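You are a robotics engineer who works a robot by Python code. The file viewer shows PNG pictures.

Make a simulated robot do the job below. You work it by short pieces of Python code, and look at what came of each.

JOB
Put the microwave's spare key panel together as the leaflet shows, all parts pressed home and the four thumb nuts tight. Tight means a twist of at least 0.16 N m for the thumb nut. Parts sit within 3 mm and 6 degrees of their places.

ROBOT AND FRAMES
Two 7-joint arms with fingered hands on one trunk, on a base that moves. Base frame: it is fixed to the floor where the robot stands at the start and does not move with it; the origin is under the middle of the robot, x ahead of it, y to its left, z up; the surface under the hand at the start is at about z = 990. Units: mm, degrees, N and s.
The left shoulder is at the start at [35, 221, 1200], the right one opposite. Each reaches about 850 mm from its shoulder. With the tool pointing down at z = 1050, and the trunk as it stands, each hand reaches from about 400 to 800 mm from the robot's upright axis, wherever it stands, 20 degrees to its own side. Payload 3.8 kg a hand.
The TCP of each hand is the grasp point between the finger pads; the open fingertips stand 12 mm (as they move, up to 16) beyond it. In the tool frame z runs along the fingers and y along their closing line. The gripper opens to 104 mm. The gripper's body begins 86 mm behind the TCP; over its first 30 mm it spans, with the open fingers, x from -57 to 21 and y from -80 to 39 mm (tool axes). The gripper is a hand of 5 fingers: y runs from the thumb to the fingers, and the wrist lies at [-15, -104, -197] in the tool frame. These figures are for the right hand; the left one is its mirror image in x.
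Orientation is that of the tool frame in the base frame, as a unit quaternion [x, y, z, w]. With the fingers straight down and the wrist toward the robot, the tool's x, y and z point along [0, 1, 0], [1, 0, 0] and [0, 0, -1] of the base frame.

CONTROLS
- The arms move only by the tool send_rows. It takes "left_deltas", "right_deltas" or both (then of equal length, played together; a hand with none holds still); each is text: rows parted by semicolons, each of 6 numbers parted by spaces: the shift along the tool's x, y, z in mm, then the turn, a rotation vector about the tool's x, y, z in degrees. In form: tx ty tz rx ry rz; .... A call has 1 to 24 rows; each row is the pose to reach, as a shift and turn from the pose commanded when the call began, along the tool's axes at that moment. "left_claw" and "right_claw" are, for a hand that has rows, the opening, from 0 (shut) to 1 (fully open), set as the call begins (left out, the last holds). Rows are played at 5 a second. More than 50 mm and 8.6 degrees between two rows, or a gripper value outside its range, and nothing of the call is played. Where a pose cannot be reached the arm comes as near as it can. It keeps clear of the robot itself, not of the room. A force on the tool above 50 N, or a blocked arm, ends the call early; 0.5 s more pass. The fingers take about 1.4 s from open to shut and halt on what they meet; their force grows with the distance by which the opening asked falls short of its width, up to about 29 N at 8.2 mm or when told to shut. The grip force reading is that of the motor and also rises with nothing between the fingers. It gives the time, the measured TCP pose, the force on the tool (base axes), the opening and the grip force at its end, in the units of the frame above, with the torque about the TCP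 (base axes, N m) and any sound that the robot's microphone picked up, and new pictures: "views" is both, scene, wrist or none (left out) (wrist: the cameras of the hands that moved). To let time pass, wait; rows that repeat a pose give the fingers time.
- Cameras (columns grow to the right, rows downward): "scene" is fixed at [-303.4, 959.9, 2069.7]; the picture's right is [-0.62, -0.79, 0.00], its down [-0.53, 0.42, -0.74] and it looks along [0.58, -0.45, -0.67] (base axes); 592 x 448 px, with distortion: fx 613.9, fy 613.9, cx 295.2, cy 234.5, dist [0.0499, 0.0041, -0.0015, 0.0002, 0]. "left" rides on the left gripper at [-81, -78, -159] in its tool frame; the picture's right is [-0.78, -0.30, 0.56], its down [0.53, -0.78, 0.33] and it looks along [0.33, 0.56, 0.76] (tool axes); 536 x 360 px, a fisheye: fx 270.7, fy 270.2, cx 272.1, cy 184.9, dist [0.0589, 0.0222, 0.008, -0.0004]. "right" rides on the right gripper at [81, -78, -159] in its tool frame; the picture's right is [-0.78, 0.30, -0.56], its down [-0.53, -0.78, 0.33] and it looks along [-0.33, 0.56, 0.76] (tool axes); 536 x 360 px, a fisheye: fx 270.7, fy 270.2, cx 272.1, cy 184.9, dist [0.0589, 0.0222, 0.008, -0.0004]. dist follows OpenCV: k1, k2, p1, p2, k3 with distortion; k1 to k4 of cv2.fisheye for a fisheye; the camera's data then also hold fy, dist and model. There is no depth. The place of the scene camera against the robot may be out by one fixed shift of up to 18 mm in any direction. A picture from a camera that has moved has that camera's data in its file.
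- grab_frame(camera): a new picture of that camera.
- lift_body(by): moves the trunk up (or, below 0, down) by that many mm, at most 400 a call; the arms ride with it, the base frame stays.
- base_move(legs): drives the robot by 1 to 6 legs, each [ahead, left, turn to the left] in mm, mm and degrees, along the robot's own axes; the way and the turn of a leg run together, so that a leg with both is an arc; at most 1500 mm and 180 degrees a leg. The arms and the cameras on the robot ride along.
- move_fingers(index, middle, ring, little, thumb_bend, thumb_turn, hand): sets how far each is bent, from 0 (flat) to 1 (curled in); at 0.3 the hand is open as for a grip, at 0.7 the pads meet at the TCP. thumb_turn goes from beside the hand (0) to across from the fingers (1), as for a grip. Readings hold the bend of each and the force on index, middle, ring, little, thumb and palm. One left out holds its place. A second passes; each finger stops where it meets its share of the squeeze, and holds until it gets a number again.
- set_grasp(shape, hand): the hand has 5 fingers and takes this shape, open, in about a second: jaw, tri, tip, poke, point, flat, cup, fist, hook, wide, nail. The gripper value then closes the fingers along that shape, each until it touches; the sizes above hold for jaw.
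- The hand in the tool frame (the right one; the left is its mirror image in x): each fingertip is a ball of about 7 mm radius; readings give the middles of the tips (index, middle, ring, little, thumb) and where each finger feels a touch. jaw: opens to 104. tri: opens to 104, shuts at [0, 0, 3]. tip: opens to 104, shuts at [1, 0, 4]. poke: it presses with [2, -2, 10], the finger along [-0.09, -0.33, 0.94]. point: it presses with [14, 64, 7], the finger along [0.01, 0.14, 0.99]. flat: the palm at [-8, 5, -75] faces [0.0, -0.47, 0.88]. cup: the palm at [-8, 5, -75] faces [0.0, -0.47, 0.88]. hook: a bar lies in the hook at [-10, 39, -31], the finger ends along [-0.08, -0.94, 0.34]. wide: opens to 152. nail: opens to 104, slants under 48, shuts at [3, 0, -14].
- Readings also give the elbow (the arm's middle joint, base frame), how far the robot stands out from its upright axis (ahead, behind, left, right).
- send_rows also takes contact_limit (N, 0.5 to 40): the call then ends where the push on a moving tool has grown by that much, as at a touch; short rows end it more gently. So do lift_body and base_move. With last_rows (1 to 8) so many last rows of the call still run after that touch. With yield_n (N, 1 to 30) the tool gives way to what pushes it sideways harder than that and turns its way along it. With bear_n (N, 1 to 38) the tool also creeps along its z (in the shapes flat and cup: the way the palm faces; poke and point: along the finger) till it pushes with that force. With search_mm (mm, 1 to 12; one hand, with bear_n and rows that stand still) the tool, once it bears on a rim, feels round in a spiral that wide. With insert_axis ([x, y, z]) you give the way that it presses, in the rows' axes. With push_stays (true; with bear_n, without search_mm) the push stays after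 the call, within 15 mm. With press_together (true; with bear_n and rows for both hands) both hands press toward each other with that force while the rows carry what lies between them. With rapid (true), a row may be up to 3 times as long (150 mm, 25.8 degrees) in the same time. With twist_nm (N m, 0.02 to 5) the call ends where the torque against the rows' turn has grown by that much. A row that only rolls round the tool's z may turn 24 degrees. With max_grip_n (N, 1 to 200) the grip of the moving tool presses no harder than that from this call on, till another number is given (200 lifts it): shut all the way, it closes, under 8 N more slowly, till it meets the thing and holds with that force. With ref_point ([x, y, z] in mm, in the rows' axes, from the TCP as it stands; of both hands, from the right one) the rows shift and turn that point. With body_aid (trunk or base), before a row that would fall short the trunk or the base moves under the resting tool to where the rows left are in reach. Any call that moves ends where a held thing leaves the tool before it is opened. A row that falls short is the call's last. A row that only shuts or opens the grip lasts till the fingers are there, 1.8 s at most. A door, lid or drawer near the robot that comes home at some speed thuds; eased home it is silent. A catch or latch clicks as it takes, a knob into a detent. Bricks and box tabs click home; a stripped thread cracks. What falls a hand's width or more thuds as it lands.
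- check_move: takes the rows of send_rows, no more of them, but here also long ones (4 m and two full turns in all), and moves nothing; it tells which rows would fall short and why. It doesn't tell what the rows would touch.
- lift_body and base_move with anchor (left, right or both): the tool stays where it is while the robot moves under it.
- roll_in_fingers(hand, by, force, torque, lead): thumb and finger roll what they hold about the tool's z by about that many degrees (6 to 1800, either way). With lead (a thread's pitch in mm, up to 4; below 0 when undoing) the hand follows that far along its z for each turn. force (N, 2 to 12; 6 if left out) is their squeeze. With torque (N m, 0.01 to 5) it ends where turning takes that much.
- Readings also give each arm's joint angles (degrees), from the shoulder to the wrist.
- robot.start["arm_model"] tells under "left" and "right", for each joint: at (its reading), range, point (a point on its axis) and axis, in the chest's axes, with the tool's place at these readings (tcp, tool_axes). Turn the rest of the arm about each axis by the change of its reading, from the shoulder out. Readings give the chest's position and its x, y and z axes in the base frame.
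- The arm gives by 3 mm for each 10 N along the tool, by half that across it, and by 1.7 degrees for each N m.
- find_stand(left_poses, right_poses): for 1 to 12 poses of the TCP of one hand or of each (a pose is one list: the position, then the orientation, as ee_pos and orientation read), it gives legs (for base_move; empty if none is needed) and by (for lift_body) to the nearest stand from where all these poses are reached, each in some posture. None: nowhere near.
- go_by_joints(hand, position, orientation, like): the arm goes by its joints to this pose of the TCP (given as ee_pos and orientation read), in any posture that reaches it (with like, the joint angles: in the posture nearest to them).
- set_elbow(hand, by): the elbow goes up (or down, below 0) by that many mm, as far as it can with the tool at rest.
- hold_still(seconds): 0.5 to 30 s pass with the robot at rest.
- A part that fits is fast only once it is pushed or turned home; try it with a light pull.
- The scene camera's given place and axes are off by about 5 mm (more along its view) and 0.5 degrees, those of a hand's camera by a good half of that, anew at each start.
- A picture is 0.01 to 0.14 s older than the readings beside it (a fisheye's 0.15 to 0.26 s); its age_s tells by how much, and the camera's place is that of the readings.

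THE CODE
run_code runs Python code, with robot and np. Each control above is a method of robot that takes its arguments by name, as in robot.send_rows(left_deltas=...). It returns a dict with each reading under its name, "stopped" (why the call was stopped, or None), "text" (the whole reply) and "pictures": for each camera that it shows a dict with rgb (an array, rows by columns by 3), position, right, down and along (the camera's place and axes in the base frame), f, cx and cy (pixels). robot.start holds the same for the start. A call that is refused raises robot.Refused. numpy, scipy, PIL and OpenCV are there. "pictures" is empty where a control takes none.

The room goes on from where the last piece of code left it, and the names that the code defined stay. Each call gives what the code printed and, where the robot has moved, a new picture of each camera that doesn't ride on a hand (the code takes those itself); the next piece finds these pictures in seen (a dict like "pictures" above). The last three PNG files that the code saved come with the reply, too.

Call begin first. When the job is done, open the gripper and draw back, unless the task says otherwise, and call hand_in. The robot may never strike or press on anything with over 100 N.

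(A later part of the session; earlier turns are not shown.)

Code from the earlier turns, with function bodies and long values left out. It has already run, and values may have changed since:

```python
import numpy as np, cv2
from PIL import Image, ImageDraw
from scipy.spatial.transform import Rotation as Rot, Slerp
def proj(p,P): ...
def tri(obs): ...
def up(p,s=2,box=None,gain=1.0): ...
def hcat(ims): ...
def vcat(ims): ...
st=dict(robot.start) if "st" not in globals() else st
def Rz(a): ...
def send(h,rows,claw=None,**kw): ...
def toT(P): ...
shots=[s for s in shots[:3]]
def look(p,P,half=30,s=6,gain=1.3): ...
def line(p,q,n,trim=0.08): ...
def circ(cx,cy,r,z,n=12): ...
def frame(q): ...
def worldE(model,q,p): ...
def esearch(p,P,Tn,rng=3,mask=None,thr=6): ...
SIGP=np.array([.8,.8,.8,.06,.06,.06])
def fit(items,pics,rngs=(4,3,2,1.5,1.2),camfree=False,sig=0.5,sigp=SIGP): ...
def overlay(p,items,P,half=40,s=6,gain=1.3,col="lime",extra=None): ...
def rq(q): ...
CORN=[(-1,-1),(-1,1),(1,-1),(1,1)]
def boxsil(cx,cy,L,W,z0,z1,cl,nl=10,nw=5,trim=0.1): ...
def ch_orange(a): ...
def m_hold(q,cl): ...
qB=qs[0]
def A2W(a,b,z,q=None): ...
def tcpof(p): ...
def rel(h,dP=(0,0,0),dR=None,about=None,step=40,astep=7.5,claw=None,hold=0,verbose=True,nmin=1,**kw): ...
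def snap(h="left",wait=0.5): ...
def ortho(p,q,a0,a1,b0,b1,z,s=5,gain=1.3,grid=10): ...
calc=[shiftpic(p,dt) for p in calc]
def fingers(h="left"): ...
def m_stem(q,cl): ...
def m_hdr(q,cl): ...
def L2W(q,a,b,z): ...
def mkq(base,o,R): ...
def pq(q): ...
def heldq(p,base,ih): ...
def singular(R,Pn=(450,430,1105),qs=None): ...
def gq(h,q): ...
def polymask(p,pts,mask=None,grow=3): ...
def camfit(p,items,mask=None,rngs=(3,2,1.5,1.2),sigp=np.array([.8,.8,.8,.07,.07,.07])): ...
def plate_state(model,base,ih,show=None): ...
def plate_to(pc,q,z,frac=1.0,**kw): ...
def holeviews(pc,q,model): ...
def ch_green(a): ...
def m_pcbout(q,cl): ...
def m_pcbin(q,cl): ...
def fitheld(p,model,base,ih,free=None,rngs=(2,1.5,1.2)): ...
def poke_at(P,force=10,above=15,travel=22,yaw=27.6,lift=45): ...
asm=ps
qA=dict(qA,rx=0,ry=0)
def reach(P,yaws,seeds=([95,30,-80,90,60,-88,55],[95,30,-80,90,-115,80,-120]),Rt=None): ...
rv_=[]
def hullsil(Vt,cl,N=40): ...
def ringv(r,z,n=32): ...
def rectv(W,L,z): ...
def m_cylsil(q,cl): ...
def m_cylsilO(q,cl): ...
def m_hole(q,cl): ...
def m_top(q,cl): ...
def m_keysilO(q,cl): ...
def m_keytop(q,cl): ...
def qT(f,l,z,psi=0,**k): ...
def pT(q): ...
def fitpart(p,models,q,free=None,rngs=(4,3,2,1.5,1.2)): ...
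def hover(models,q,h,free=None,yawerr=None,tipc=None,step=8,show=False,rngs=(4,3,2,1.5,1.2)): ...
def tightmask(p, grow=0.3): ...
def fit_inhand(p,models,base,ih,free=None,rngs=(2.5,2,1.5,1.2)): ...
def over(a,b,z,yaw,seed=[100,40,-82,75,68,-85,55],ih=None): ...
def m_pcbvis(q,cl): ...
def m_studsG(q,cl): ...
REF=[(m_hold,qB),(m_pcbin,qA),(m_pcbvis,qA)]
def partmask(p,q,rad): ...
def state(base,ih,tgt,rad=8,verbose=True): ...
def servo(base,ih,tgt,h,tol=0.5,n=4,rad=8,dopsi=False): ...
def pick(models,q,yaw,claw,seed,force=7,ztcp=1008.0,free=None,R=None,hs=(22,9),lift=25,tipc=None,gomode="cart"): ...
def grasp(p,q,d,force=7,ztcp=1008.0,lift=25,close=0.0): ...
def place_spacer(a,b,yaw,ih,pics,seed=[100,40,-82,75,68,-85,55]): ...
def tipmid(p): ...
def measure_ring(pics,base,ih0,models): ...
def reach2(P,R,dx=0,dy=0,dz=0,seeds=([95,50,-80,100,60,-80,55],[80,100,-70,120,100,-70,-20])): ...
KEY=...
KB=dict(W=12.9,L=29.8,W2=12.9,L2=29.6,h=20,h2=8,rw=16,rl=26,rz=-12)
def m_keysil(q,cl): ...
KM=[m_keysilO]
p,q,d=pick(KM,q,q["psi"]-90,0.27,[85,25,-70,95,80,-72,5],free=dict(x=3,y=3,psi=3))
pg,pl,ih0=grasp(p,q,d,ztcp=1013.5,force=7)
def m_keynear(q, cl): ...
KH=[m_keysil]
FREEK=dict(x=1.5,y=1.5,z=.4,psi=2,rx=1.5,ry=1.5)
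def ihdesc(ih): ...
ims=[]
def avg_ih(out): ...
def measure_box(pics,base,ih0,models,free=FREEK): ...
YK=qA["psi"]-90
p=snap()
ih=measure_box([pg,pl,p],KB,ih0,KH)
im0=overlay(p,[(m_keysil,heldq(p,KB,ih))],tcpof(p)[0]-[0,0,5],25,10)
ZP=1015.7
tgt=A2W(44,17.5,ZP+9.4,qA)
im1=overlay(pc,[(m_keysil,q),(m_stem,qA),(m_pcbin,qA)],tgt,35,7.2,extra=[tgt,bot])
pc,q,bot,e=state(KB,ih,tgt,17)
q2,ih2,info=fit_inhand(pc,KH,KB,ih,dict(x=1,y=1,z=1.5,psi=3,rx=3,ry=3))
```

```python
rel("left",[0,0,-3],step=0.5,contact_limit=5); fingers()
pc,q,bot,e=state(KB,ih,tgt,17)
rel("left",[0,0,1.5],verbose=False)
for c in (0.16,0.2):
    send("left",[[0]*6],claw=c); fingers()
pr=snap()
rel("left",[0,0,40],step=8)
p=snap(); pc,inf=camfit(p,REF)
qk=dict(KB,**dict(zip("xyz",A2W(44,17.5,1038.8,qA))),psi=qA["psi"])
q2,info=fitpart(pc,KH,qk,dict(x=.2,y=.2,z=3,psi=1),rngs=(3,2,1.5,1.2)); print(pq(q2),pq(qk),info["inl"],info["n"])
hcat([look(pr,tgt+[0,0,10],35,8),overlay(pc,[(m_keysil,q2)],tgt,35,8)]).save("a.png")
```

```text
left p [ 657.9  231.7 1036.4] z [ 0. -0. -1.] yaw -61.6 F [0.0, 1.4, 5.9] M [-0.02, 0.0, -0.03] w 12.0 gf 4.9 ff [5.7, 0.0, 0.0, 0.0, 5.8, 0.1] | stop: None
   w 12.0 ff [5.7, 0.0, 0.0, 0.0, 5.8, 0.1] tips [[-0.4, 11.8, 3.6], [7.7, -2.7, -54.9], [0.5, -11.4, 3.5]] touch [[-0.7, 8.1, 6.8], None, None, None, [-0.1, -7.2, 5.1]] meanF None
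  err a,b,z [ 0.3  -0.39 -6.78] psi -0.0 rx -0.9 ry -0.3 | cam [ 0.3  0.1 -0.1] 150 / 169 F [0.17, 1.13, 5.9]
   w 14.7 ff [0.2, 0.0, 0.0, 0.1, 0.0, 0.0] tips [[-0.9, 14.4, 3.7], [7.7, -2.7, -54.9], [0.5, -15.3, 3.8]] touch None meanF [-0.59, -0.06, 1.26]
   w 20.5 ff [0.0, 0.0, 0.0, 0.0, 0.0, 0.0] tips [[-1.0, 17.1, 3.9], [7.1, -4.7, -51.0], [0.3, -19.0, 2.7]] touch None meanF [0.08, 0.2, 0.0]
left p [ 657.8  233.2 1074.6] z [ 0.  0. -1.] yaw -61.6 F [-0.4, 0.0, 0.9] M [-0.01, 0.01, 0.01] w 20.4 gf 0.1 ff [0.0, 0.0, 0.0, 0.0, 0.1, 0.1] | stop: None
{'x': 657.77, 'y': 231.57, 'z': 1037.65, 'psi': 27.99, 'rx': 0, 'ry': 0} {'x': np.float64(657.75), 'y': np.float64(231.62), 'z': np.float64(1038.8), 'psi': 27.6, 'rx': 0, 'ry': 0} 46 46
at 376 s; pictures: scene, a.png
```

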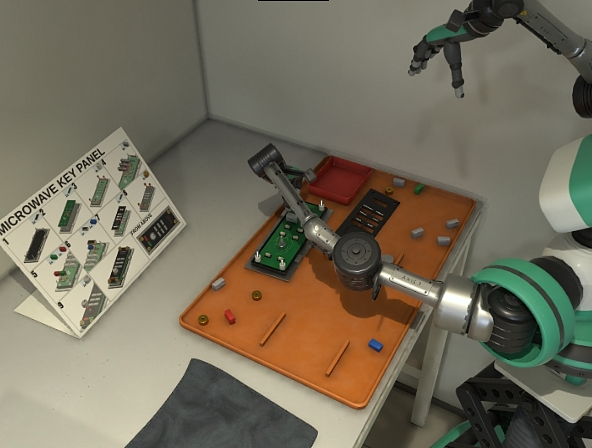

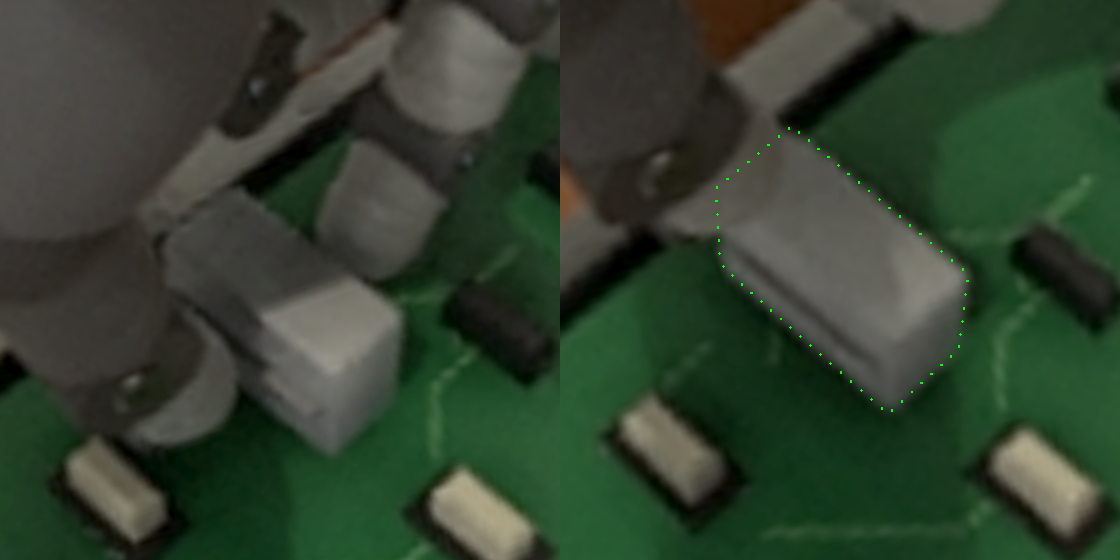

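```python
PLACED=[]
def placed_add(base,a,b,ztop): PLACED.append(dict(base,**dict(zip("xyz",A2W(a,b,ztop,qA))),psi=qA["psi"]))
placed_add(KB,44,17.5,1038)
def boxmask(p,q,m,grow=2):
    o,R=frame(q); Vt=np.vstack([rectv(q.get("rw",q["W"]),q["L"],0),rectv(q.get("rw",q["W"]),q["L"],-q["h"])])@R.T+o
    uv=cv2.convexHull(np.round(proj(p,Vt)).astype(np.int32)); cv2.fillConvexPoly(m,uv,0); cv2.polylines(m,[uv],True,0,2*grow+1); return m
_pm0=partmask
def partmask(p,q,rad):
    m=boxmask(p,q,p["mask"].copy(),3) if "W" in q else _pm0(p,q,rad)
    for k in PLACED: boxmask(p,k,m)
    return m
def pick_box(models,q,seed,ztcp,claw=0.27,force=7,yaw=None,free=dict(x=3,y=3,psi=3)):
    yaw=q["psi"]-90 if yaw is None else yaw
    p,q,d=pick(models,q,yaw,claw,seed,free=free)
    pg,pl,ih0=grasp(p,q,d,ztcp=ztcp,force=force)
    assert min(st["left_finger forces"][0],st["left_finger forces"][4])>1.5
    rel("left",[0,0,45],step=25,verbose=False)
    return pg,pl,ih0
def place_box(base,models,a,b,pics,ih0,zpeg=9.4,depth=5.0,seed=[92,30,-75,45,110,-72,-55],rel_claw=0.155,free=FREEK,push=5,drive=True,yaw=None):
    global ih,tgt
    if drive: over(a,b,1080,YK if yaw is None else yaw,ih=ih0,seed=seed)
    p=snap(); ih=measure_box(pics+[p],base,ih0,models,free)
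    ims=[overlay(p,[(models[0],heldq(p,base,ih))],tcpof(p)[0]-[0,0,5],30,7)]
    tgt=A2W(a,b,ZP+zpeg,qA)
    servo(base,ih,tgt,14,dopsi=True,n=1,tol=1)
    pc,q,bot,e=servo(base,ih,tgt,2.5,dopsi=True,tol=0.55,n=6)
    ims.append(overlay(pc,[(models[0],q),(m_pcbin,qA)],tgt+[0,0,5],35,6,extra=[tgt,bot]))
    r=rel("left",[0,0,-(e[2]+depth+5)],step=0.8,contact_limit=3,verbose=False); snapd="snap" in r["text"] or "click" in r["text"]
    pc,q,bot,e=state(base,ih,tgt); fingers()
    if e[2]<-2:
        r=rel("left",[0,0,-3.5],step=0.5,contact_limit=push,verbose=False); snapd|="snap" in r["text"] or "click" in r["text"]
        pc,q,bot,e=state(base,ih,tgt); fingers()
    ims.append(overlay(pc,[(models[0],q),(m_pcbin,qA)],tgt+[0,0,5],35,6))
    ok=snapd and e[2]<-depth
    if ok: ims.append(release_box(base,models,a,b,rel_claw,q["z"]))
    hcat(ims).save("a.png"); print("snap",snapd,"ok",ok)
    return ok
def release_box(base,models,a,b,rel_claw,ztop):
    rel("left",[0,0,1.2],verbose=False); send("left",[[0]*6],claw=rel_claw); fingers()
    r=rel("left",[0,0,14],step=2,verbose=False); rel("left",[0,0,35],step=12,verbose=False)
    p=snap(); qk=dict(base,**dict(zip("xyz",A2W(a,b,ztop,qA))),psi=qA["psi"])
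    pc,inf=camfit(p,REF,partmask(p,qk,0))
    q2,info=fitpart(pc,models,qk,dict(x=.15,y=.15,z=3,psi=1),rngs=(2,1.5,1.2)); print("  seated:",pq(q2),info["inl"],info["n"])
    placed_add(base,a,b,q2["z"])
    return overlay(pc,[(models[0],q2)],frame(qk)[0]-[0,0,8],35,6)
pg,pl,ih0=pick_box(KM,KEY["K3"],[92,38,-85,118,55,-80,75],1014.3)
ok=place_box(KB,KH,44,-17.5,[pg,pl],ih0)
```

```text
goj q1 [ 97.  32. -82. 120.  61. -89.  77.] margin 24 n 3 wall/elbow/lowest [ 159.   94. 1057.] tilt 3 jump 54
left p [ 430.4    0.  1067.6] z [ 0. -0. -1.] yaw -8.8 F [0.1, 0.7, 0.3] M [-0.01, 0.02, 0.0] w 27.0 gf 0.0 ff [0.0, 0.1, 0.0, 0.0, 0.0, 0.0] | stop: None
   q [95.8, 32.1, -80.4, 120.6, 59.7, -90.5, 76.9]
  part f 396.9 l -167.1 z 1015.0 psi(T) 58.2 rx 0.0 ry 0.0 inl 46 / 49 pinch off [-0.6  0.1 27.8]
  part f 397.1 l -166.2 z 1015.0 psi(T) 57.7 rx 0.0 ry 0.0 inl 29 / 32 pinch off [ 2.4 -1.4 12.6]
   w 10.6 ff [6.5, 0.0, 0.0, 0.0, 6.4, 0.1] tips [[-1.7, 10.7, 3.2], [8.3, -2.9, -57.7], [0.0, -12.5, 2.0]] touch [[-1.6, 6.5, 6.0], None, None, None, [-0.1, -6.8, 3.2]] meanF [0.43, 0.23, 1.31]
  grasp z 1014.1 ih0 (array([ 1.03,  1.89, -0.87]), array([ -0.23,   0.02, -89.3 ])) w 10.6 [6.2, 0.0, 0.0, 0.0, 6.4, 0.0]
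goj q1 [ 94.  39. -76.  57. 109. -75. -46.] margin 40 n 3 wall/elbow/lowest [ 161.  107. 1067.] tilt 3 jump 54
left p [ 624.5  217.5 1079.2] z [ 0.  0. -1.] yaw -62.5 F [0.4, -0.5, 0.4] M [-0.01, -0.03, 0.0] w 10.7 gf 7.2 ff [6.4, 0.0, 0.0, 0.0, 6.2, 0.0] | stop: None
   q [91.9, 38.1, -70.0, 57.5, 104.1, -77.5, -45.0]
  inhand (array([ 0.  , -0.27, -0.82]), array([-0.1,  0.3,  1.4])) 39 39
  inhand (array([ 0.12, -0.31, -0.8 ]), array([-0.5, -0.6,  2.5])) 36 41
  inhand (array([-0.41, -0.44, -0.81]), array([-0.3, -0.4,  1.3])) 38 40
  err a,b,z [-4.01 -0.05 34.55] psi -1.6 rx -0.3 ry 0.1 | cam [ 0.6  1.3 -0.3] 95 / 110 F [-0.42, -0.07, 0.2]
  err a,b,z [ 1.49 -0.87 14.88] psi -0.2 rx -0.4 ry 0.0 | cam [ 0.4  0.3 -0.3] 95 / 123 F [-0.28, 0.39, -0.21]
  err a,b,z [ 1.36 -0.71 14.72] psi -0.2 rx -0.4 ry 0.0 | cam [ 0.5  0.4 -0.5] 95 / 122 F [-0.27, -0.17, 0.13]
  err a,b,z [-1.45  0.93  2.15] psi 0.3 rx -0.4 ry 0.1 | cam [-0.1  1.2  0.2] 68 / 90 F [-0.11, -0.19, -0.27]
  err a,b,z [ 1.77 -0.15  2.28] psi -0.2 rx -0.5 ry 0.1 | cam [ 0.3 -0.   0.3] 84 / 115 F [-0.01, -0.08, -0.25]
  err a,b,z [ 0.73 -0.22  2.63] psi -0.1 rx -0.4 ry -0.0 | cam [ 0.9 -0.3  1. ] 86 / 116 F [-0.11, 0.04, 0.11]
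  err a,b,z [-0.72  0.24  2.34] psi 0.2 rx -0.5 ry 0.0 | cam [1.1 0.1 0.6] 77 / 117 F [0.08, -0.05, -0.23]
  err a,b,z [-2.29  0.11  2.2 ] psi -0.2 rx -0.4 ry 0.1 | cam [ 0.   1.2 -0.1] 72 / 96 F [0.25, 0.16, -0.17]
  err a,b,z [ 1.62 -0.08  2.58] psi 0.3 rx -0.5 ry 0.1 | cam [ 0.8 -0.2  0.2] 86 / 116 F [-0.29, -0.09, -0.13]
left p [ 627.4  213.5 1043.1] z [-0. -0. -1.] yaw -60.3 F [0.8, 1.0, 1.9] M [0.05, 0.01, 0.0] w 9.8 gf 6.6 ff [5.8, 0.0, 0.0, 0.0, 7.5, 0.1] | stop: stopped in row 10 (left hand): the force on the tool changed by as much as was asked; the commanded pose now lies on the row's line, as far along as the tool got
  err a,b,z [ 1.85 -0.65 -0.93] psi 0.3 rx -0.4 ry 0.1 | cam [ 0.  -0.2  0.3] 82 / 116 F [0.08, 0.81, 2.17]
   w 9.8 ff [5.7, 0.0, 0.0, 0.0, 7.8, 0.1] tips [[-1.7, 10.7, 3.2], [8.9, -1.9, -59.3], [-1.0, -12.8, 2.3]] touch [[-0.6, 6.3, 4.9], None, None, None, [-0.9, -8.0, 5.1]] meanF [0.08, 0.81, 2.17]
snap False ok False
at 410 s; pictures: scene, a.png
```

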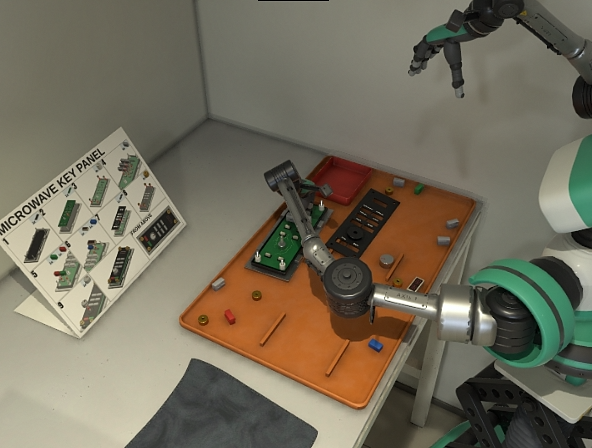

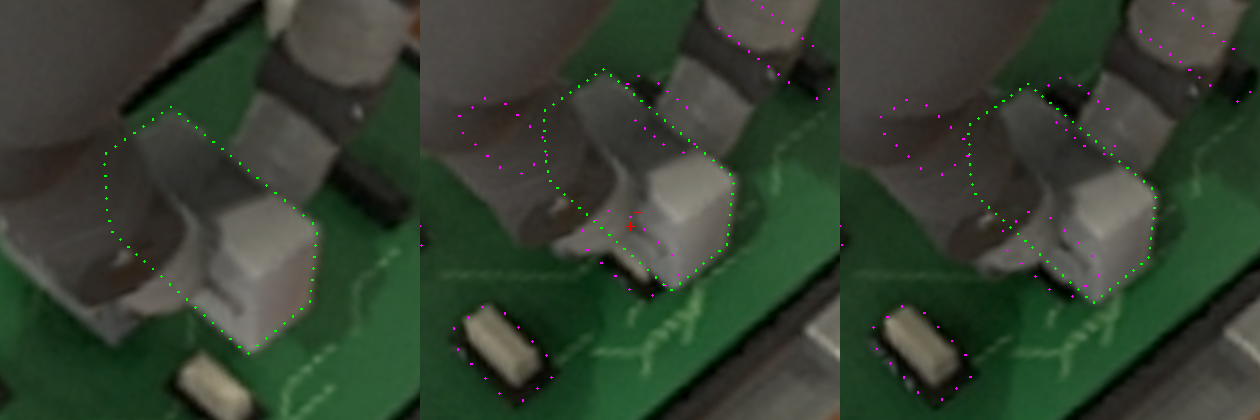

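```python
def dbg(p,items,mask,s=3,box=None):
    im=up(p,s,gain=1.4); d=ImageDraw.Draw(im)
    for m_,q in items:
        P,Tn=worldE(m_,q,p); uv=proj(p,P); t,n,w=esearch(p,P,Tn,1.5,mask,chan=getattr(m_,"chan",None)); r=((t-uv)*n).sum(1)
        for a,rr,ww in zip((uv+.5)*s,r,w):
            if ww>0: d.ellipse([a[0]-1.5,a[1]-1.5,a[0]+1.5,a[1]+1.5],fill="lime" if abs(rr)<.35 else "yellow" if abs(rr)<.7 else "red")
    return im if box is None else im.crop([b*s for b in box])
for p in shots[-8:]:
    mk_=partmask(p,heldq(p,KB,ih),0); out=[]
    for items,sg in ((REF,SIGP),(REF,SIGP*[3,3,3,1,1,1]),(REF[:1],SIGP),(REF[1:2],SIGP)):
        pc,inf=camfit(p,items,mk_,sigp=sg); q=heldq(pc,KB,ih); out.append((frame(qA)[1].T@(L2W(q,0,0,-20)-tgt)).round(1))
    q=heldq(p,KB,ih)
    print((frame(qA)[1].T@(L2W(q,0,0,-20)-tgt)).round(1),"|",*out)
rel("left",[0,0,3.5],verbose=False)
pc,q,bot,e=state(KB,ih,tgt)
dbg(pc,REF,partmask(pc,q,0),s=4,box=(200,90,480,360)).save("a.png")
```

```text
[ 1.5 -1.3 15.2] | [ 1.4 -0.7 14.7] [ 1.4 -0.6 14.5] [ 2.  -0.9 14.9] [ 1.2 -0.7 15.3]
[-0.1  0.3  2. ] | [-1.4  0.9  2.2] [-1.5  0.9  2.3] [1.1 0.7 2.7] [-1.4  1.4  1.8]
[ 1.6 -0.5  1.9] | [ 1.7 -0.2  2.3] [ 1.7 -0.2  2.4] [ 1.9 -0.3  2.4] [1.7 0.2 2.3]
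[-0.  -1.   1.5] | [ 0.7 -0.3  2.6] [ 0.8 -0.3  2.8] [ 1.  -0.4  2.7] [0.7 0.4 2.2]
[-1.3 -0.8  1.7] | [-0.7  0.2  2.3] [-0.7  0.3  2.3] [-0.6 -0.   2.5] [-0.8  0.5  2.5]
[-1.1 -0.6  2.3] | [-2.3  0.1  2.2] [-2.3  0.1  2.2] [-0.  -0.3  2.8] [-2.3  0.5  2.2]
[ 1.  -0.7  2.3] | [ 1.6 -0.   2.5] [1.7 0.1 2.4] [ 1.7 -0.2  2.6] [1.5 0.1 3. ]
[ 1.6 -0.5 -1.2] | [ 1.8 -0.5 -1.1] [ 1.8 -0.7 -0.9] [ 2.3 -0.8 -0.9] [ 1.8 -0.2 -0.9]
  err a,b,z [ 2.37 -0.73  2.34] psi 0.3 rx -0.5 ry 0.2 | cam [ 0.8 -0.   0.8] 84 / 117 F [0.37, 0.24, -0.13]
at 411 s; pictures: scene, a.png
```

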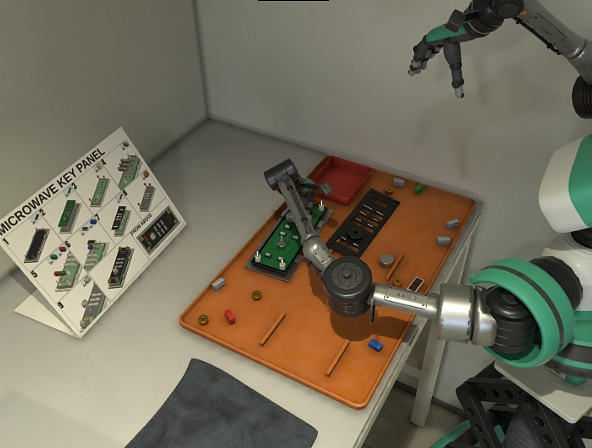

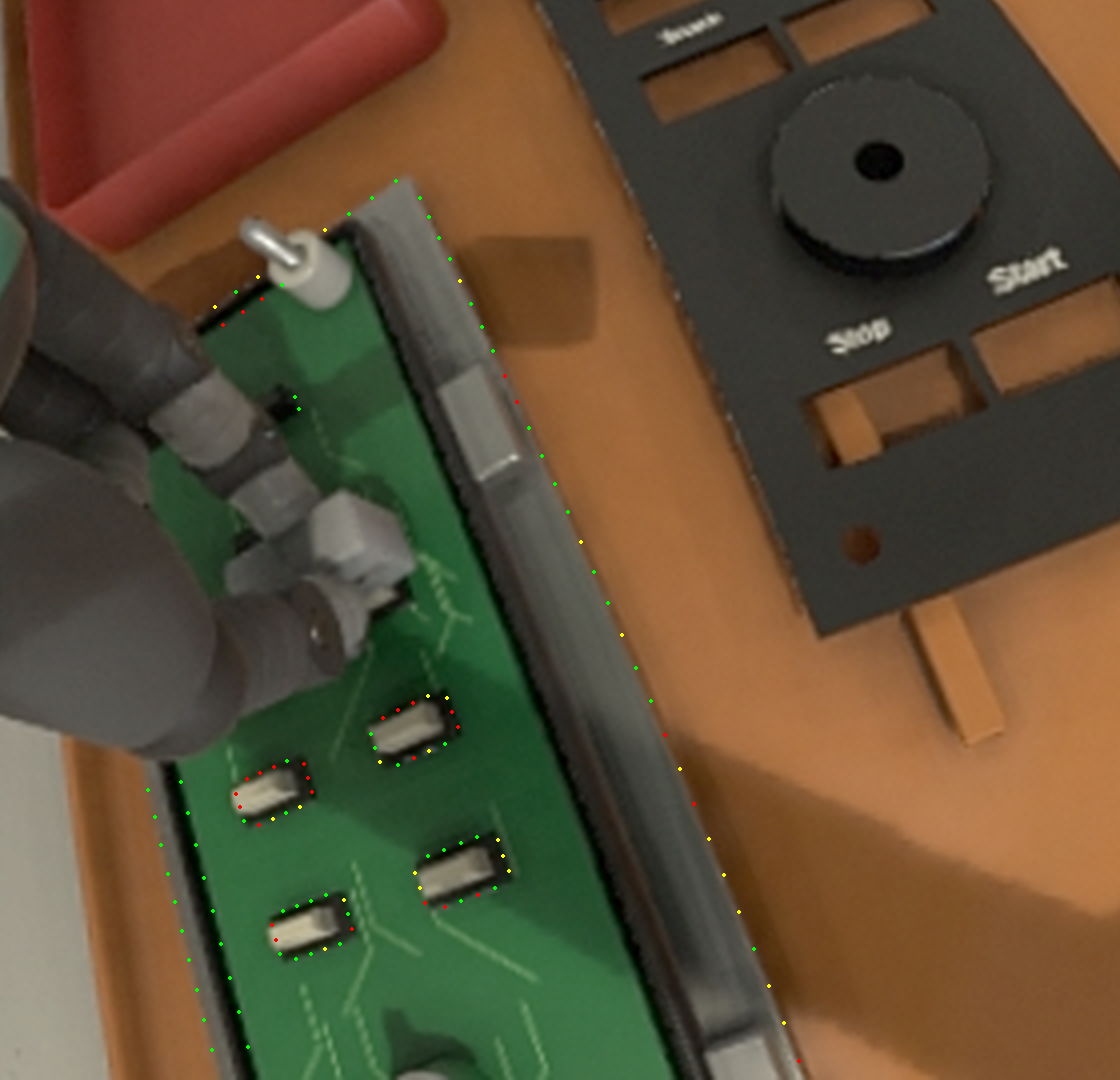

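```python
SWS=[(a,b) for a in (-99,-14,15,44) for b in (17.5,-17.5)]
def m_pads(q,cl): return np.vstack([boxsil(a,b,q["pw"],q["pl"],0,q["ph"],cl,3,5,0.15) for a,b in SWS]+[m_hdr(q,cl)])
m_pads.chan=ch_green
def stemmask(p,m):
    o,R=frame(qA)
    for a,b in SWS:
        Vt=(np.vstack([rectv(5.6,12.6,1),rectv(5.6,12.6,8.6),rectv(4,11,9.6)])+[a,b,0])@R.T+o
        uv=cv2.convexHull(np.round(proj(p,Vt)*8).astype(np.int32)); cv2.fillConvexPoly(m,uv,0,cv2.LINE_8,3)
    for i,j in CORN:
        Vt=(np.vstack([ringv(8,0,12),ringv(8,14,12),ringv(4,31,12)])+[i*121,j*33,0])@R.T+o
        uv=cv2.convexHull(np.round(proj(p,Vt)*8).astype(np.int32)); cv2.fillConvexPoly(m,uv,0,cv2.LINE_8,3)
    return m
# front plate on the tray
Fq=qT(536,-136,1003,-2.5,L=262,W=100)
vcat([ortho(p,Fq,-140,140,-60,60,0,s=5,gain=1.6) for p in (rv_[0],shots[-1])]).save("a.png")
obs={"NL":[(calc[8],(1376/1.5-536,259/1.5)),(calc[9],(424/1.5,918/1.5-360)),(rv_[0],(431/1.5,516/1.5))],
"FL":[(calc[8],(1322/1.5-536,195/1.5)),(calc[10],(509/1.5,501/1.5)),(rv_[0],(360/1.5,463/1.5))],
"FR":[(calc[9],(594/1.5,654/1.5-360)),(rv_[0],(505/1.5,174/1.5)),(rv_[2],(446/1.5,895/1.5-360))],
"NR":[(calc[9],(659/1.5,702/1.5-360)),(rv_[0],(588/1.5,198/1.5)),(rv_[2],(543/1.5,897/1.5-360))]}
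FH={}
for k,ob in obs.items(): Xx,res=tri(ob); FH[k]=Xx; print(k,toT(Xx),res)
```

```text
NL [ 503.25  -15.59 1000.46] [0.23 0.41 0.61]
FL [ 568.33  -17.97 1012.69] [0.57 0.08 0.5 ]
FR [ 560.73 -258.55 1013.34] [0.46 0.04 0.49]
NR [ 496.65 -257.33 1002.11] [0.94 0.22 0.77]
at 411 s; pictures: a.png
```

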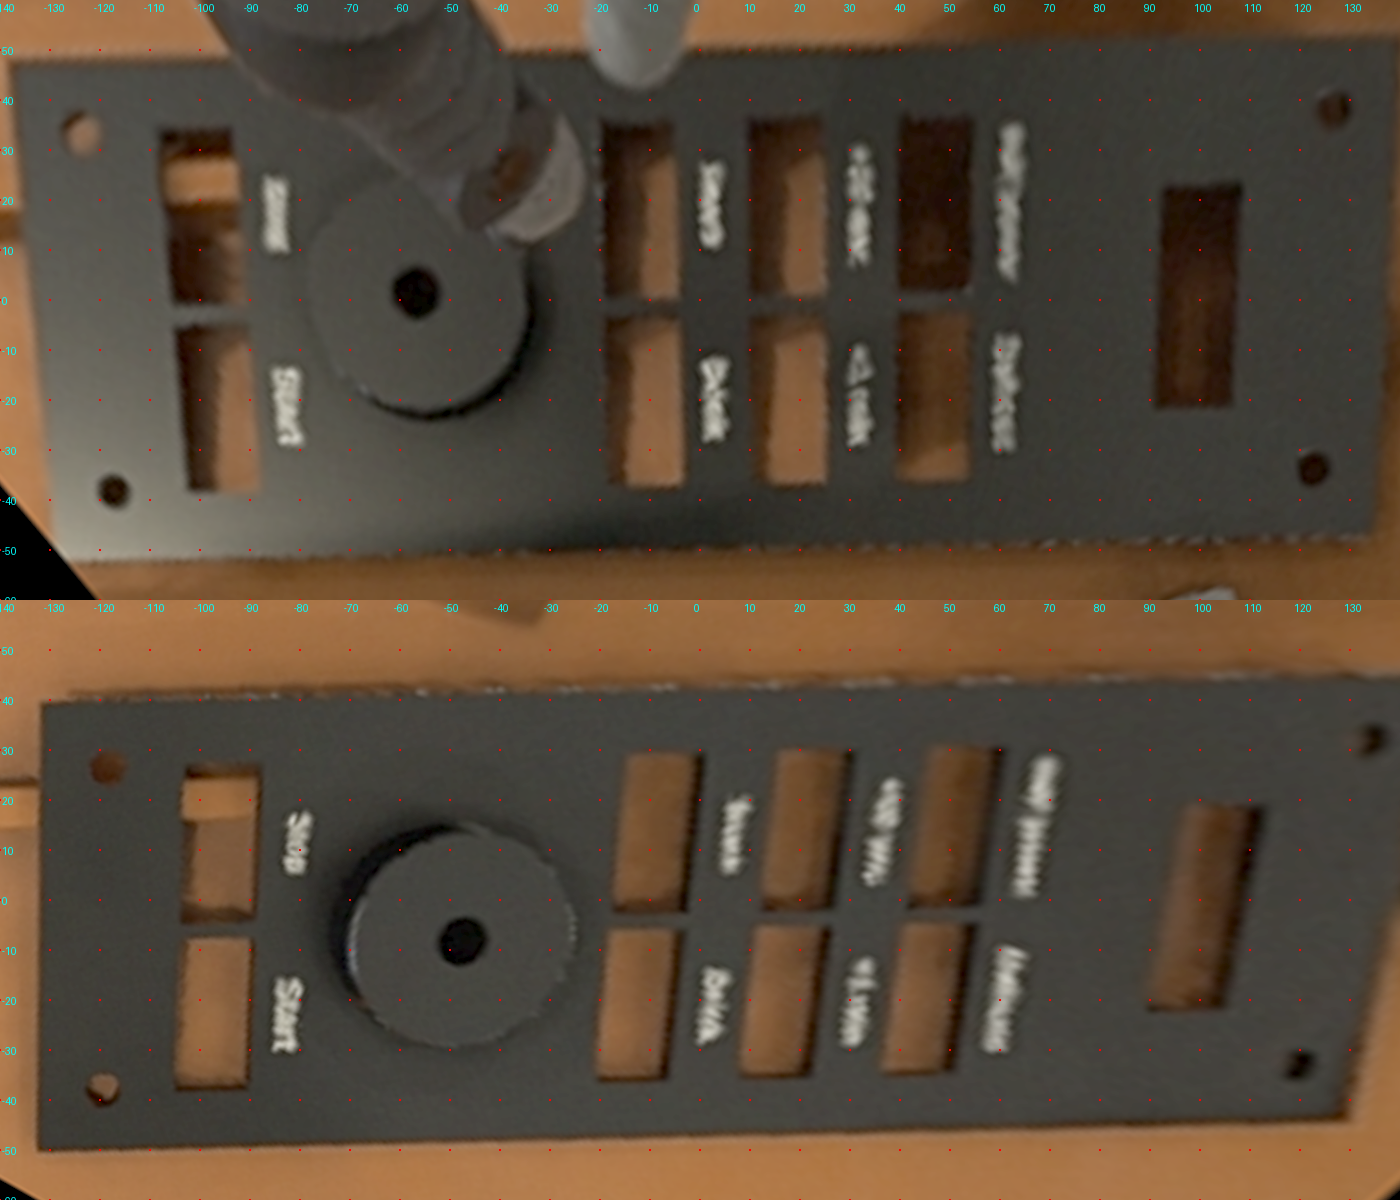

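```python
def winsil(cx,cy,L,W,t,cl,nl=3,nw=6):
    # the opening as seen through: far walls show, so their lower edges bound it
    c=[(cx-L/2,cy-W/2),(cx+L/2,cy-W/2),(cx+L/2,cy+W/2),(cx-L/2,cy+W/2)]
    vis=[cl[1]>cy-W/2,cl[0]<cx+L/2,cl[1]<cy+W/2,cl[0]>cx-L/2]
    return np.vstack([line((*c[i],-t if vis[i] else 0),(*c[(i+1)%4],-t if vis[i] else 0),nl if i%2==0 else nw,0.2) for i in range(4)])
def m_fout(q,cl): return boxsil(0,0,q["L"],q["W"],-q["t"],0,cl,40,16,0.03)
def m_fwin(q,cl): return np.vstack([winsil(a,b,q["ww"],q["wl"],q["t2"],cl) for a,b in SWS]+[winsil(96,0,q["dw"],q["dl"],q["t2"],cl,3,8)])
def m_fholes(q,cl): return np.vstack([circ(i*121,j*33,q["r"],0,12) for i,j in CORN])
def m_foutO(q,cl): return m_fout(q,cl)
def m_fwinO(q,cl): return m_fwin(q,cl)
m_foutO.chan=ch_orange; m_fwinO.chan=ch_orange
o=np.mean(list(FH.values()),0); ax=(FH["FR"]+FH["NR"]-FH["FL"]-FH["NL"]); ax/=np.linalg.norm(ax); ay=FH["FL"]+FH["FR"]-FH["NL"]-FH["NR"]; ay-=ax*(ay@ax); ay/=np.linalg.norm(ay)
qF=mkq(dict(L=264,W=94,t=2,t2=2,ww=15,wl=32,dw=15,dl=42,r=3.2),o,np.c_[ax,ay,np.cross(ax,ay)])
fp=[calc[8],calc[9],calc[10],calc[11],rv_[0],rv_[2]]+[dict(p,mask=stemmask(p,partmask(p,heldq(p,KB,ih),0))) for p in shots[-4:]]+asm[1:3]
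qs,fp2,info=fit([(m_foutO,qF,dict(x=2,y=2,z=2,psi=1,rx=2,ry=2,L=4,W=4,t=1.5)),(m_fwinO,qF,dict(ww=1,wl=1,dw=1,dl=2,t2=1.5)),(m_hold,qB,{}),(m_pads,qA,{},[6,7,8,9,10,11]),(m_pcbvis,qA,{},[6,7,8,9,10,11])],fp,rngs=(4,3,2,1.5,1.2),camfree=True)
qF=qs[0]; print(rq(qF),info)
REF=[(m_hold,qB),(m_pads,qA),(m_pcbvis,qA),(m_foutO,qF),(m_fwinO,qF)]
_pm1=partmask
def partmask(p,q,rad): return stemmask(p,_pm1(p,q,rad))
for p in shots[-9:]:
    mk_=partmask(p,heldq(p,KB,ih),0); out=[]
    for items,sg in ((REF,SIGP),(REF[:1],SIGP),(REF[1:2],SIGP),(REF[3:],SIGP)):
        pc,inf=camfit(p,items,mk_,sigp=sg); q=heldq(pc,KB,ih); out.append((frame(qA)[1].T@(L2W(q,0,0,-20)-tgt)).round(1))
    q=heldq(p,KB,ih)
    print((frame(qA)[1].T@(L2W(q,0,0,-20)-tgt)).round(1),"|",*out)
pc,inf=camfit(p,REF,mk_); dbg(pc,REF,mk_,s=3.5,box=(200,0,536,360)).save("a.png")
```

```text
{'L': 268.11, 'W': 92.01, 't': 2.49, 't2': 2.43, 'ww': 15.0, 'wl': 32.25, 'dw': 15.85, 'dl': 42.35, 'r': 3.2, 'x': 544.61, 'y': 79.49, 'z': 1006.35, 'rx': 3.58, 'ry': -8.76, 'psi': 21.5} {'n': 3180, 'inl': 2943, 'med': 0.17, 'sd': {'0x': 0.08, '0y': 0.08, '0z': 0.17, '0psi': 0.03, '0rx': 0.05, '0ry': 0.09, '0L': 0.19, '0W': 0.12, '0t': 0.46, '1ww': 0.1, '1wl': 0.1, '1dw': 0.29, '1dl': 0.43, '1t2': 0.15}, 'cam': array([[-0.37,  0.36,  0.44, -0.1 ,  0.  ,  0.02],
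       [ 0.44,  0.05,  0.15, -0.03, -0.  ,  0.03],
       [ 0.07,  0.09,  0.29,  0.04,  0.01, -0.05],
       [-0.15,  0.07,  0.35, -0.01,  0.  , -0.02],
       [-0.37,  0.16,  0.06,  0.01, -0.  ,  0.04],
       [ 0.22, -0.52, -0.02, -0.02,  0.  , -0.03],
       [ 0.86, -0.96,  0.2 , -0.  , -0.01,  0.03],
       [ 0.78, -0.34,  0.23, -0.01,  0.  ,  0.03],
       [-0.03, -0.48,  0.39, -0.01,  0.02,  0.03],
       [ 0.67,  0.06,  0.74,  0.01, -0.02, -0.02],
       [ 0.22, -0.27, -0.58,  0.  ,  0.01,  0.02],
       [-0.07,  0.36, -0.51, -0.02, -0.01, -0.07]])}
[ 1.5 -1.3 15.2] | [ 1.4 -1.4 15.3] [ 2.  -0.9 14.9] [ 1.4 -1.1 15.1] [ 1.5 -1.4 15.2]
[-0.1  0.3  2. ] | [0.9 0.7 2.5] [1.  0.6 2.7] [0.9 1.1 2.4] [1.  0.6 2.3]
[ 1.6 -0.5  1.9] | [ 1.7 -0.4  2.3] [ 1.9 -0.3  2.4] [ 1.7 -0.1  2.1] [ 1.8 -0.4  2.1]
[-0.  -1.   1.5] | [ 0.5 -0.6  3. ] [ 1.  -0.4  2.7] [0.6 0.  2.4] [ 0.6 -0.7  2.8]
[-1.3 -0.8  1.7] | [-0.7  0.1  2.4] [-0.6  0.1  2.4] [-0.8  0.4  2.2] [-0.6  0.   2.2]
[-1.1 -0.6  2.3] | [ 0.2 -0.2  2.5] [-0.  -0.3  2.8] [ 0.  -0.   2.6] [ 0.2 -0.2  2.5]
[ 1.  -0.7  2.3] | [ 1.6 -0.2  2.6] [ 1.7 -0.2  2.6] [ 1.5 -0.1  2.6] [ 1.7 -0.2  2.6]
[ 1.6 -0.5 -1.2] | [ 1.9 -0.8 -0.8] [ 2.3 -0.8 -0.9] [ 1.9 -0.4 -1.2] [ 2.  -0.8 -0.8]
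[ 1.9 -1.5  1.5] | [ 2.2 -0.8  2.3] [ 2.6 -0.9  2.4] [ 2.2 -0.6  2. ] [ 2.3 -0.8  2.1]
at 411 s; pictures: a.png
```

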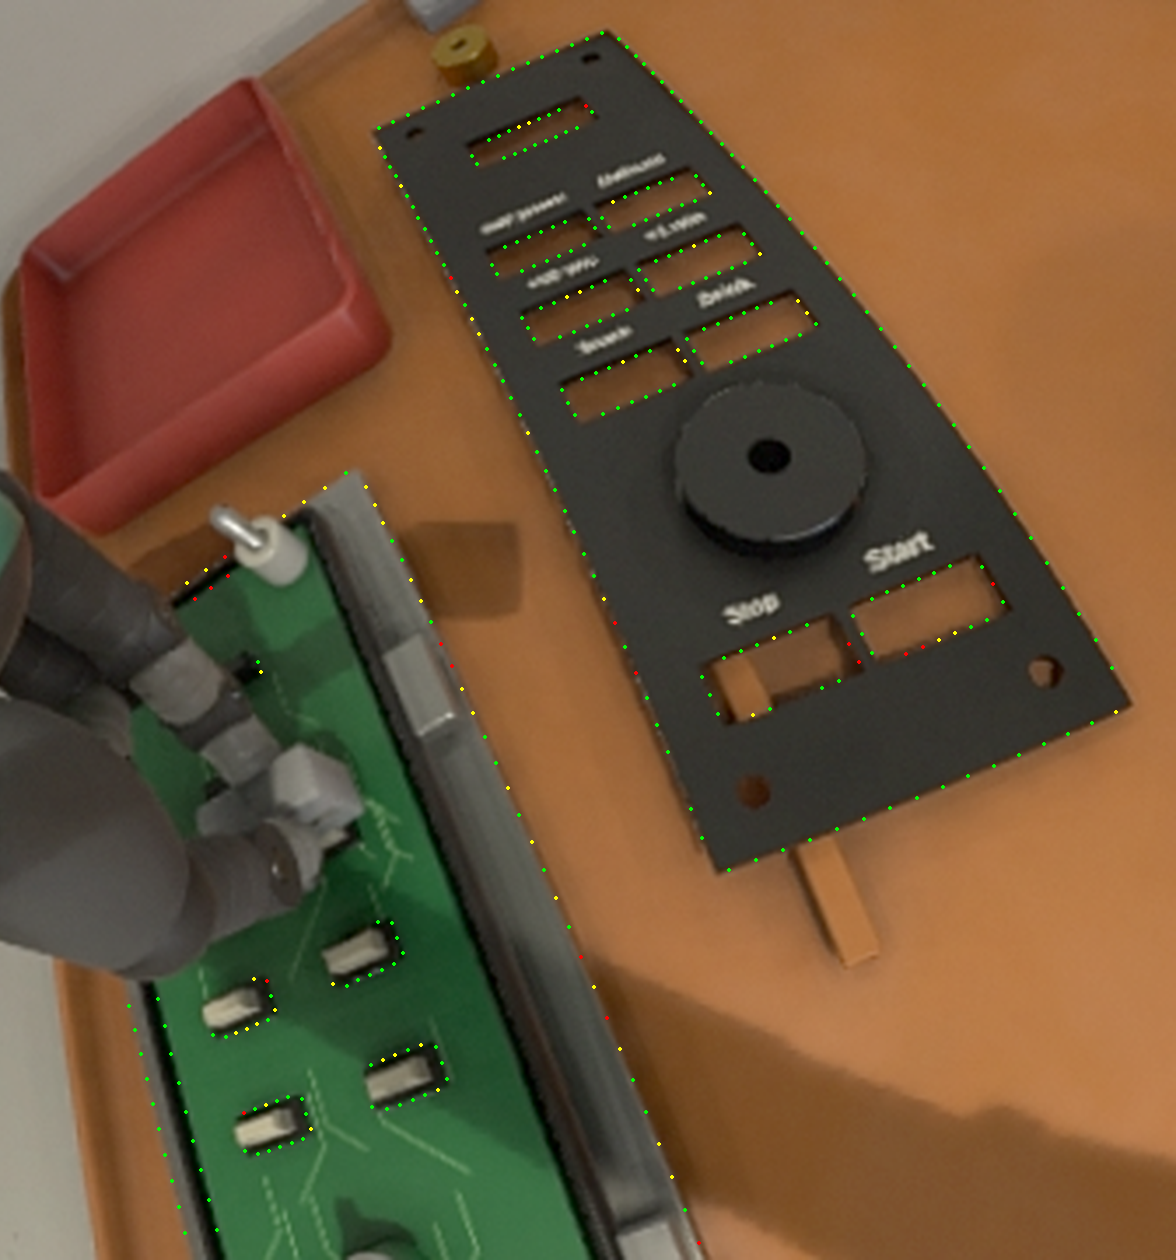

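```python
def servo(base,ih,tgt,h,tol=0.5,n=4,rad=8,dopsi=False):
    for k in range(n+1):
        pc,q,bot,e=state(base,ih,tgt,rad)
        dpsi=-((q["psi"]-qA["psi"]+90)%180-90) if dopsi else 0
        if (np.hypot(*e[:2])<tol and abs(e[2]-h)<1.6 and abs(dpsi)<0.6) or k==n: break
        d=tgt+[0,0,h]-bot
        if np.linalg.norm(d)<3:
            d*=0.65
            if abs(d[2])<1: d[2]=0
        rel("left",d,Rz(dpsi if abs(dpsi)>0.4 else 0),step=6,verbose=False)
    return pc,q,bot,e
def place_box(base,models,a,b,pics,ih0,zpeg=9.4,depth=5.0,seed=[92,30,-75,45,110,-72,-55],rel_claw=0.155,free=FREEK,push=5,drive=True,yaw=None):
    global ih,tgt
    if drive: over(a,b,1080,YK if yaw is None else yaw,ih=ih0,seed=seed)
    p=snap(); ih=measure_box(pics+[p],base,ih0,models,free)
    ims=[overlay(p,[(models[0],heldq(p,base,ih))],tcpof(p)[0]-[0,0,5],30,7)]
    tgt=A2W(a,b,ZP+zpeg,qA)
    if drive: servo(base,ih,tgt,14,dopsi=True,n=1,tol=1)
    pc,q,bot,e=servo(base,ih,tgt,2.5,dopsi=True,tol=0.55,n=8)
    ims.append(overlay(pc,[(models[0],q),(m_pads,qA)],tgt+[0,0,5],35,6,extra=[tgt,bot]))
    if np.hypot(*e[:2])>0.85: hcat(ims).save("a.png"); print("not aligned"); return False
    r=rel("left",[0,0,-(e[2]+depth+5)],step=0.8,contact_limit=3,verbose=False); snapd="snap" in r["text"] or "click" in r["text"]
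    pc,q,bot,e=state(base,ih,tgt); fingers()
    if e[2]<-2:
        r=rel("left",[0,0,-3.5],step=0.5,contact_limit=push,verbose=False); snapd|="snap" in r["text"] or "click" in r["text"]
        pc,q,bot,e=state(base,ih,tgt); fingers()
    ims.append(overlay(pc,[(models[0],q),(m_pads,qA)],tgt+[0,0,5],35,6))
    ok=snapd and e[2]<-depth
    if ok: ims.append(release_box(base,models,a,b,rel_claw,q["z"]))
    hcat(ims).save("a.png"); print("snap",snapd,"ok",ok)
    return ok
ok=place_box(KB,KH,44,-17.5,[pg,pl],ih0,drive=False)
```

```text
inhand (array([ 0.  , -0.27, -0.82]), array([-0.1,  0.3,  1.4])) 39 39
  inhand (array([ 0.12, -0.31, -0.8 ]), array([-0.5, -0.6,  2.5])) 36 41
  inhand (array([-0.51, -0.68, -0.7 ]), array([-1.5, -0.5, -0.8])) 38 41
  err a,b,z [ 2.25 -0.8   2.18] psi 1.7 rx -0.8 ry -0.2 | cam [ 0.8 -0.   0.7] 343 / 367 F [-0.05, -0.22, 0.17]
  err a,b,z [ 1.06 -0.81  2.21] psi -0.1 rx -0.8 ry -0.2 | cam [0.9 0.2 0.4] 348 / 375 F [0.26, 0.18, 0.14]
  err a,b,z [-0.11 -0.06  1.9 ] psi -0.1 rx -0.8 ry -0.2 | cam [ 0.1 -0.4  1.7] 342 / 367 F [0.12, 0.07, 0.23]
   SOUND: ['heard: snap']
left p [ 626.6  215.  1036.8] z [-0.  0. -1.] yaw -62.2 F [-0.2, 0.4, 0.8] M [0.0, 0.01, -0.03] w 9.7 gf 6.7 ff [6.8, 0.1, 0.1, 0.0, 7.0, 0.1] | stop: stopped in row 15 (left hand): the force on the tool changed by as much as was asked; the commanded pose now lies on the row's line, as far along as the tool got
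  err a,b,z [ 0.05 -0.03 -7.01] psi -0.1 rx -0.8 ry -0.3 | cam [ 0.5 -0.1 -0. ] 342 / 358 F [-1.08, 0.04, 1.84]
   w 9.7 ff [6.9, 0.0, 0.0, 0.0, 7.1, 0.0] tips [[-1.7, 10.7, 3.2], [8.9, -1.9, -59.3], [-1.3, -11.8, 2.6]] touch [[-1.3, 7.3, 5.1], None, None, None, [-1.5, -6.8, 3.8]] meanF [-1.08, 0.04, 1.84]
left p [ 626.7  215.4 1036.9] z [-0.  0. -1.] yaw -62.1 F [-0.1, -0.4, 1.2] M [0.04, 0.0, 0.02] w 8.9 gf 7.4 ff [7.8, 0.0, 0.0, 0.0, 7.5, 0.0] | stop: stopped in row 8 (left hand): the force on the tool changed by as much as was asked; the commanded pose now lies on the row's line, as far along as the tool got
  err a,b,z [-0.16  0.21 -7.08] psi -0.1 rx -0.8 ry -0.3 | cam [ 0.5 -0.1 -0.2] 321 / 358 F [0.09, 0.56, 1.54]
   w 8.9 ff [7.8, 0.0, 0.0, 0.0, 7.7, 0.0] tips [[-1.7, 10.7, 3.2], [8.9, -1.9, -59.3], [0.2, -12.5, 3.1]] touch [[-1.3, 6.9, 4.9], None, None, None, [-0.6, -7.1, 3.9]] meanF [0.09, 0.56, 1.54]
   w 14.9 ff [0.1, 0.0, 0.0, 0.0, 0.0, 0.1] tips [[-1.1, 15.5, 3.9], [8.9, -4.2, -51.8], [0.4, -16.4, 2.5]] touch None meanF [-0.12, 0.05, 0.14]
  seated: {'x': 626.78, 'y': 215.45, 'z': 1037.92, 'psi': 27.32, 'rx': 0, 'ry': 0} 40 49
snap True ok True
at 426 s; pictures: scene, a.png
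```

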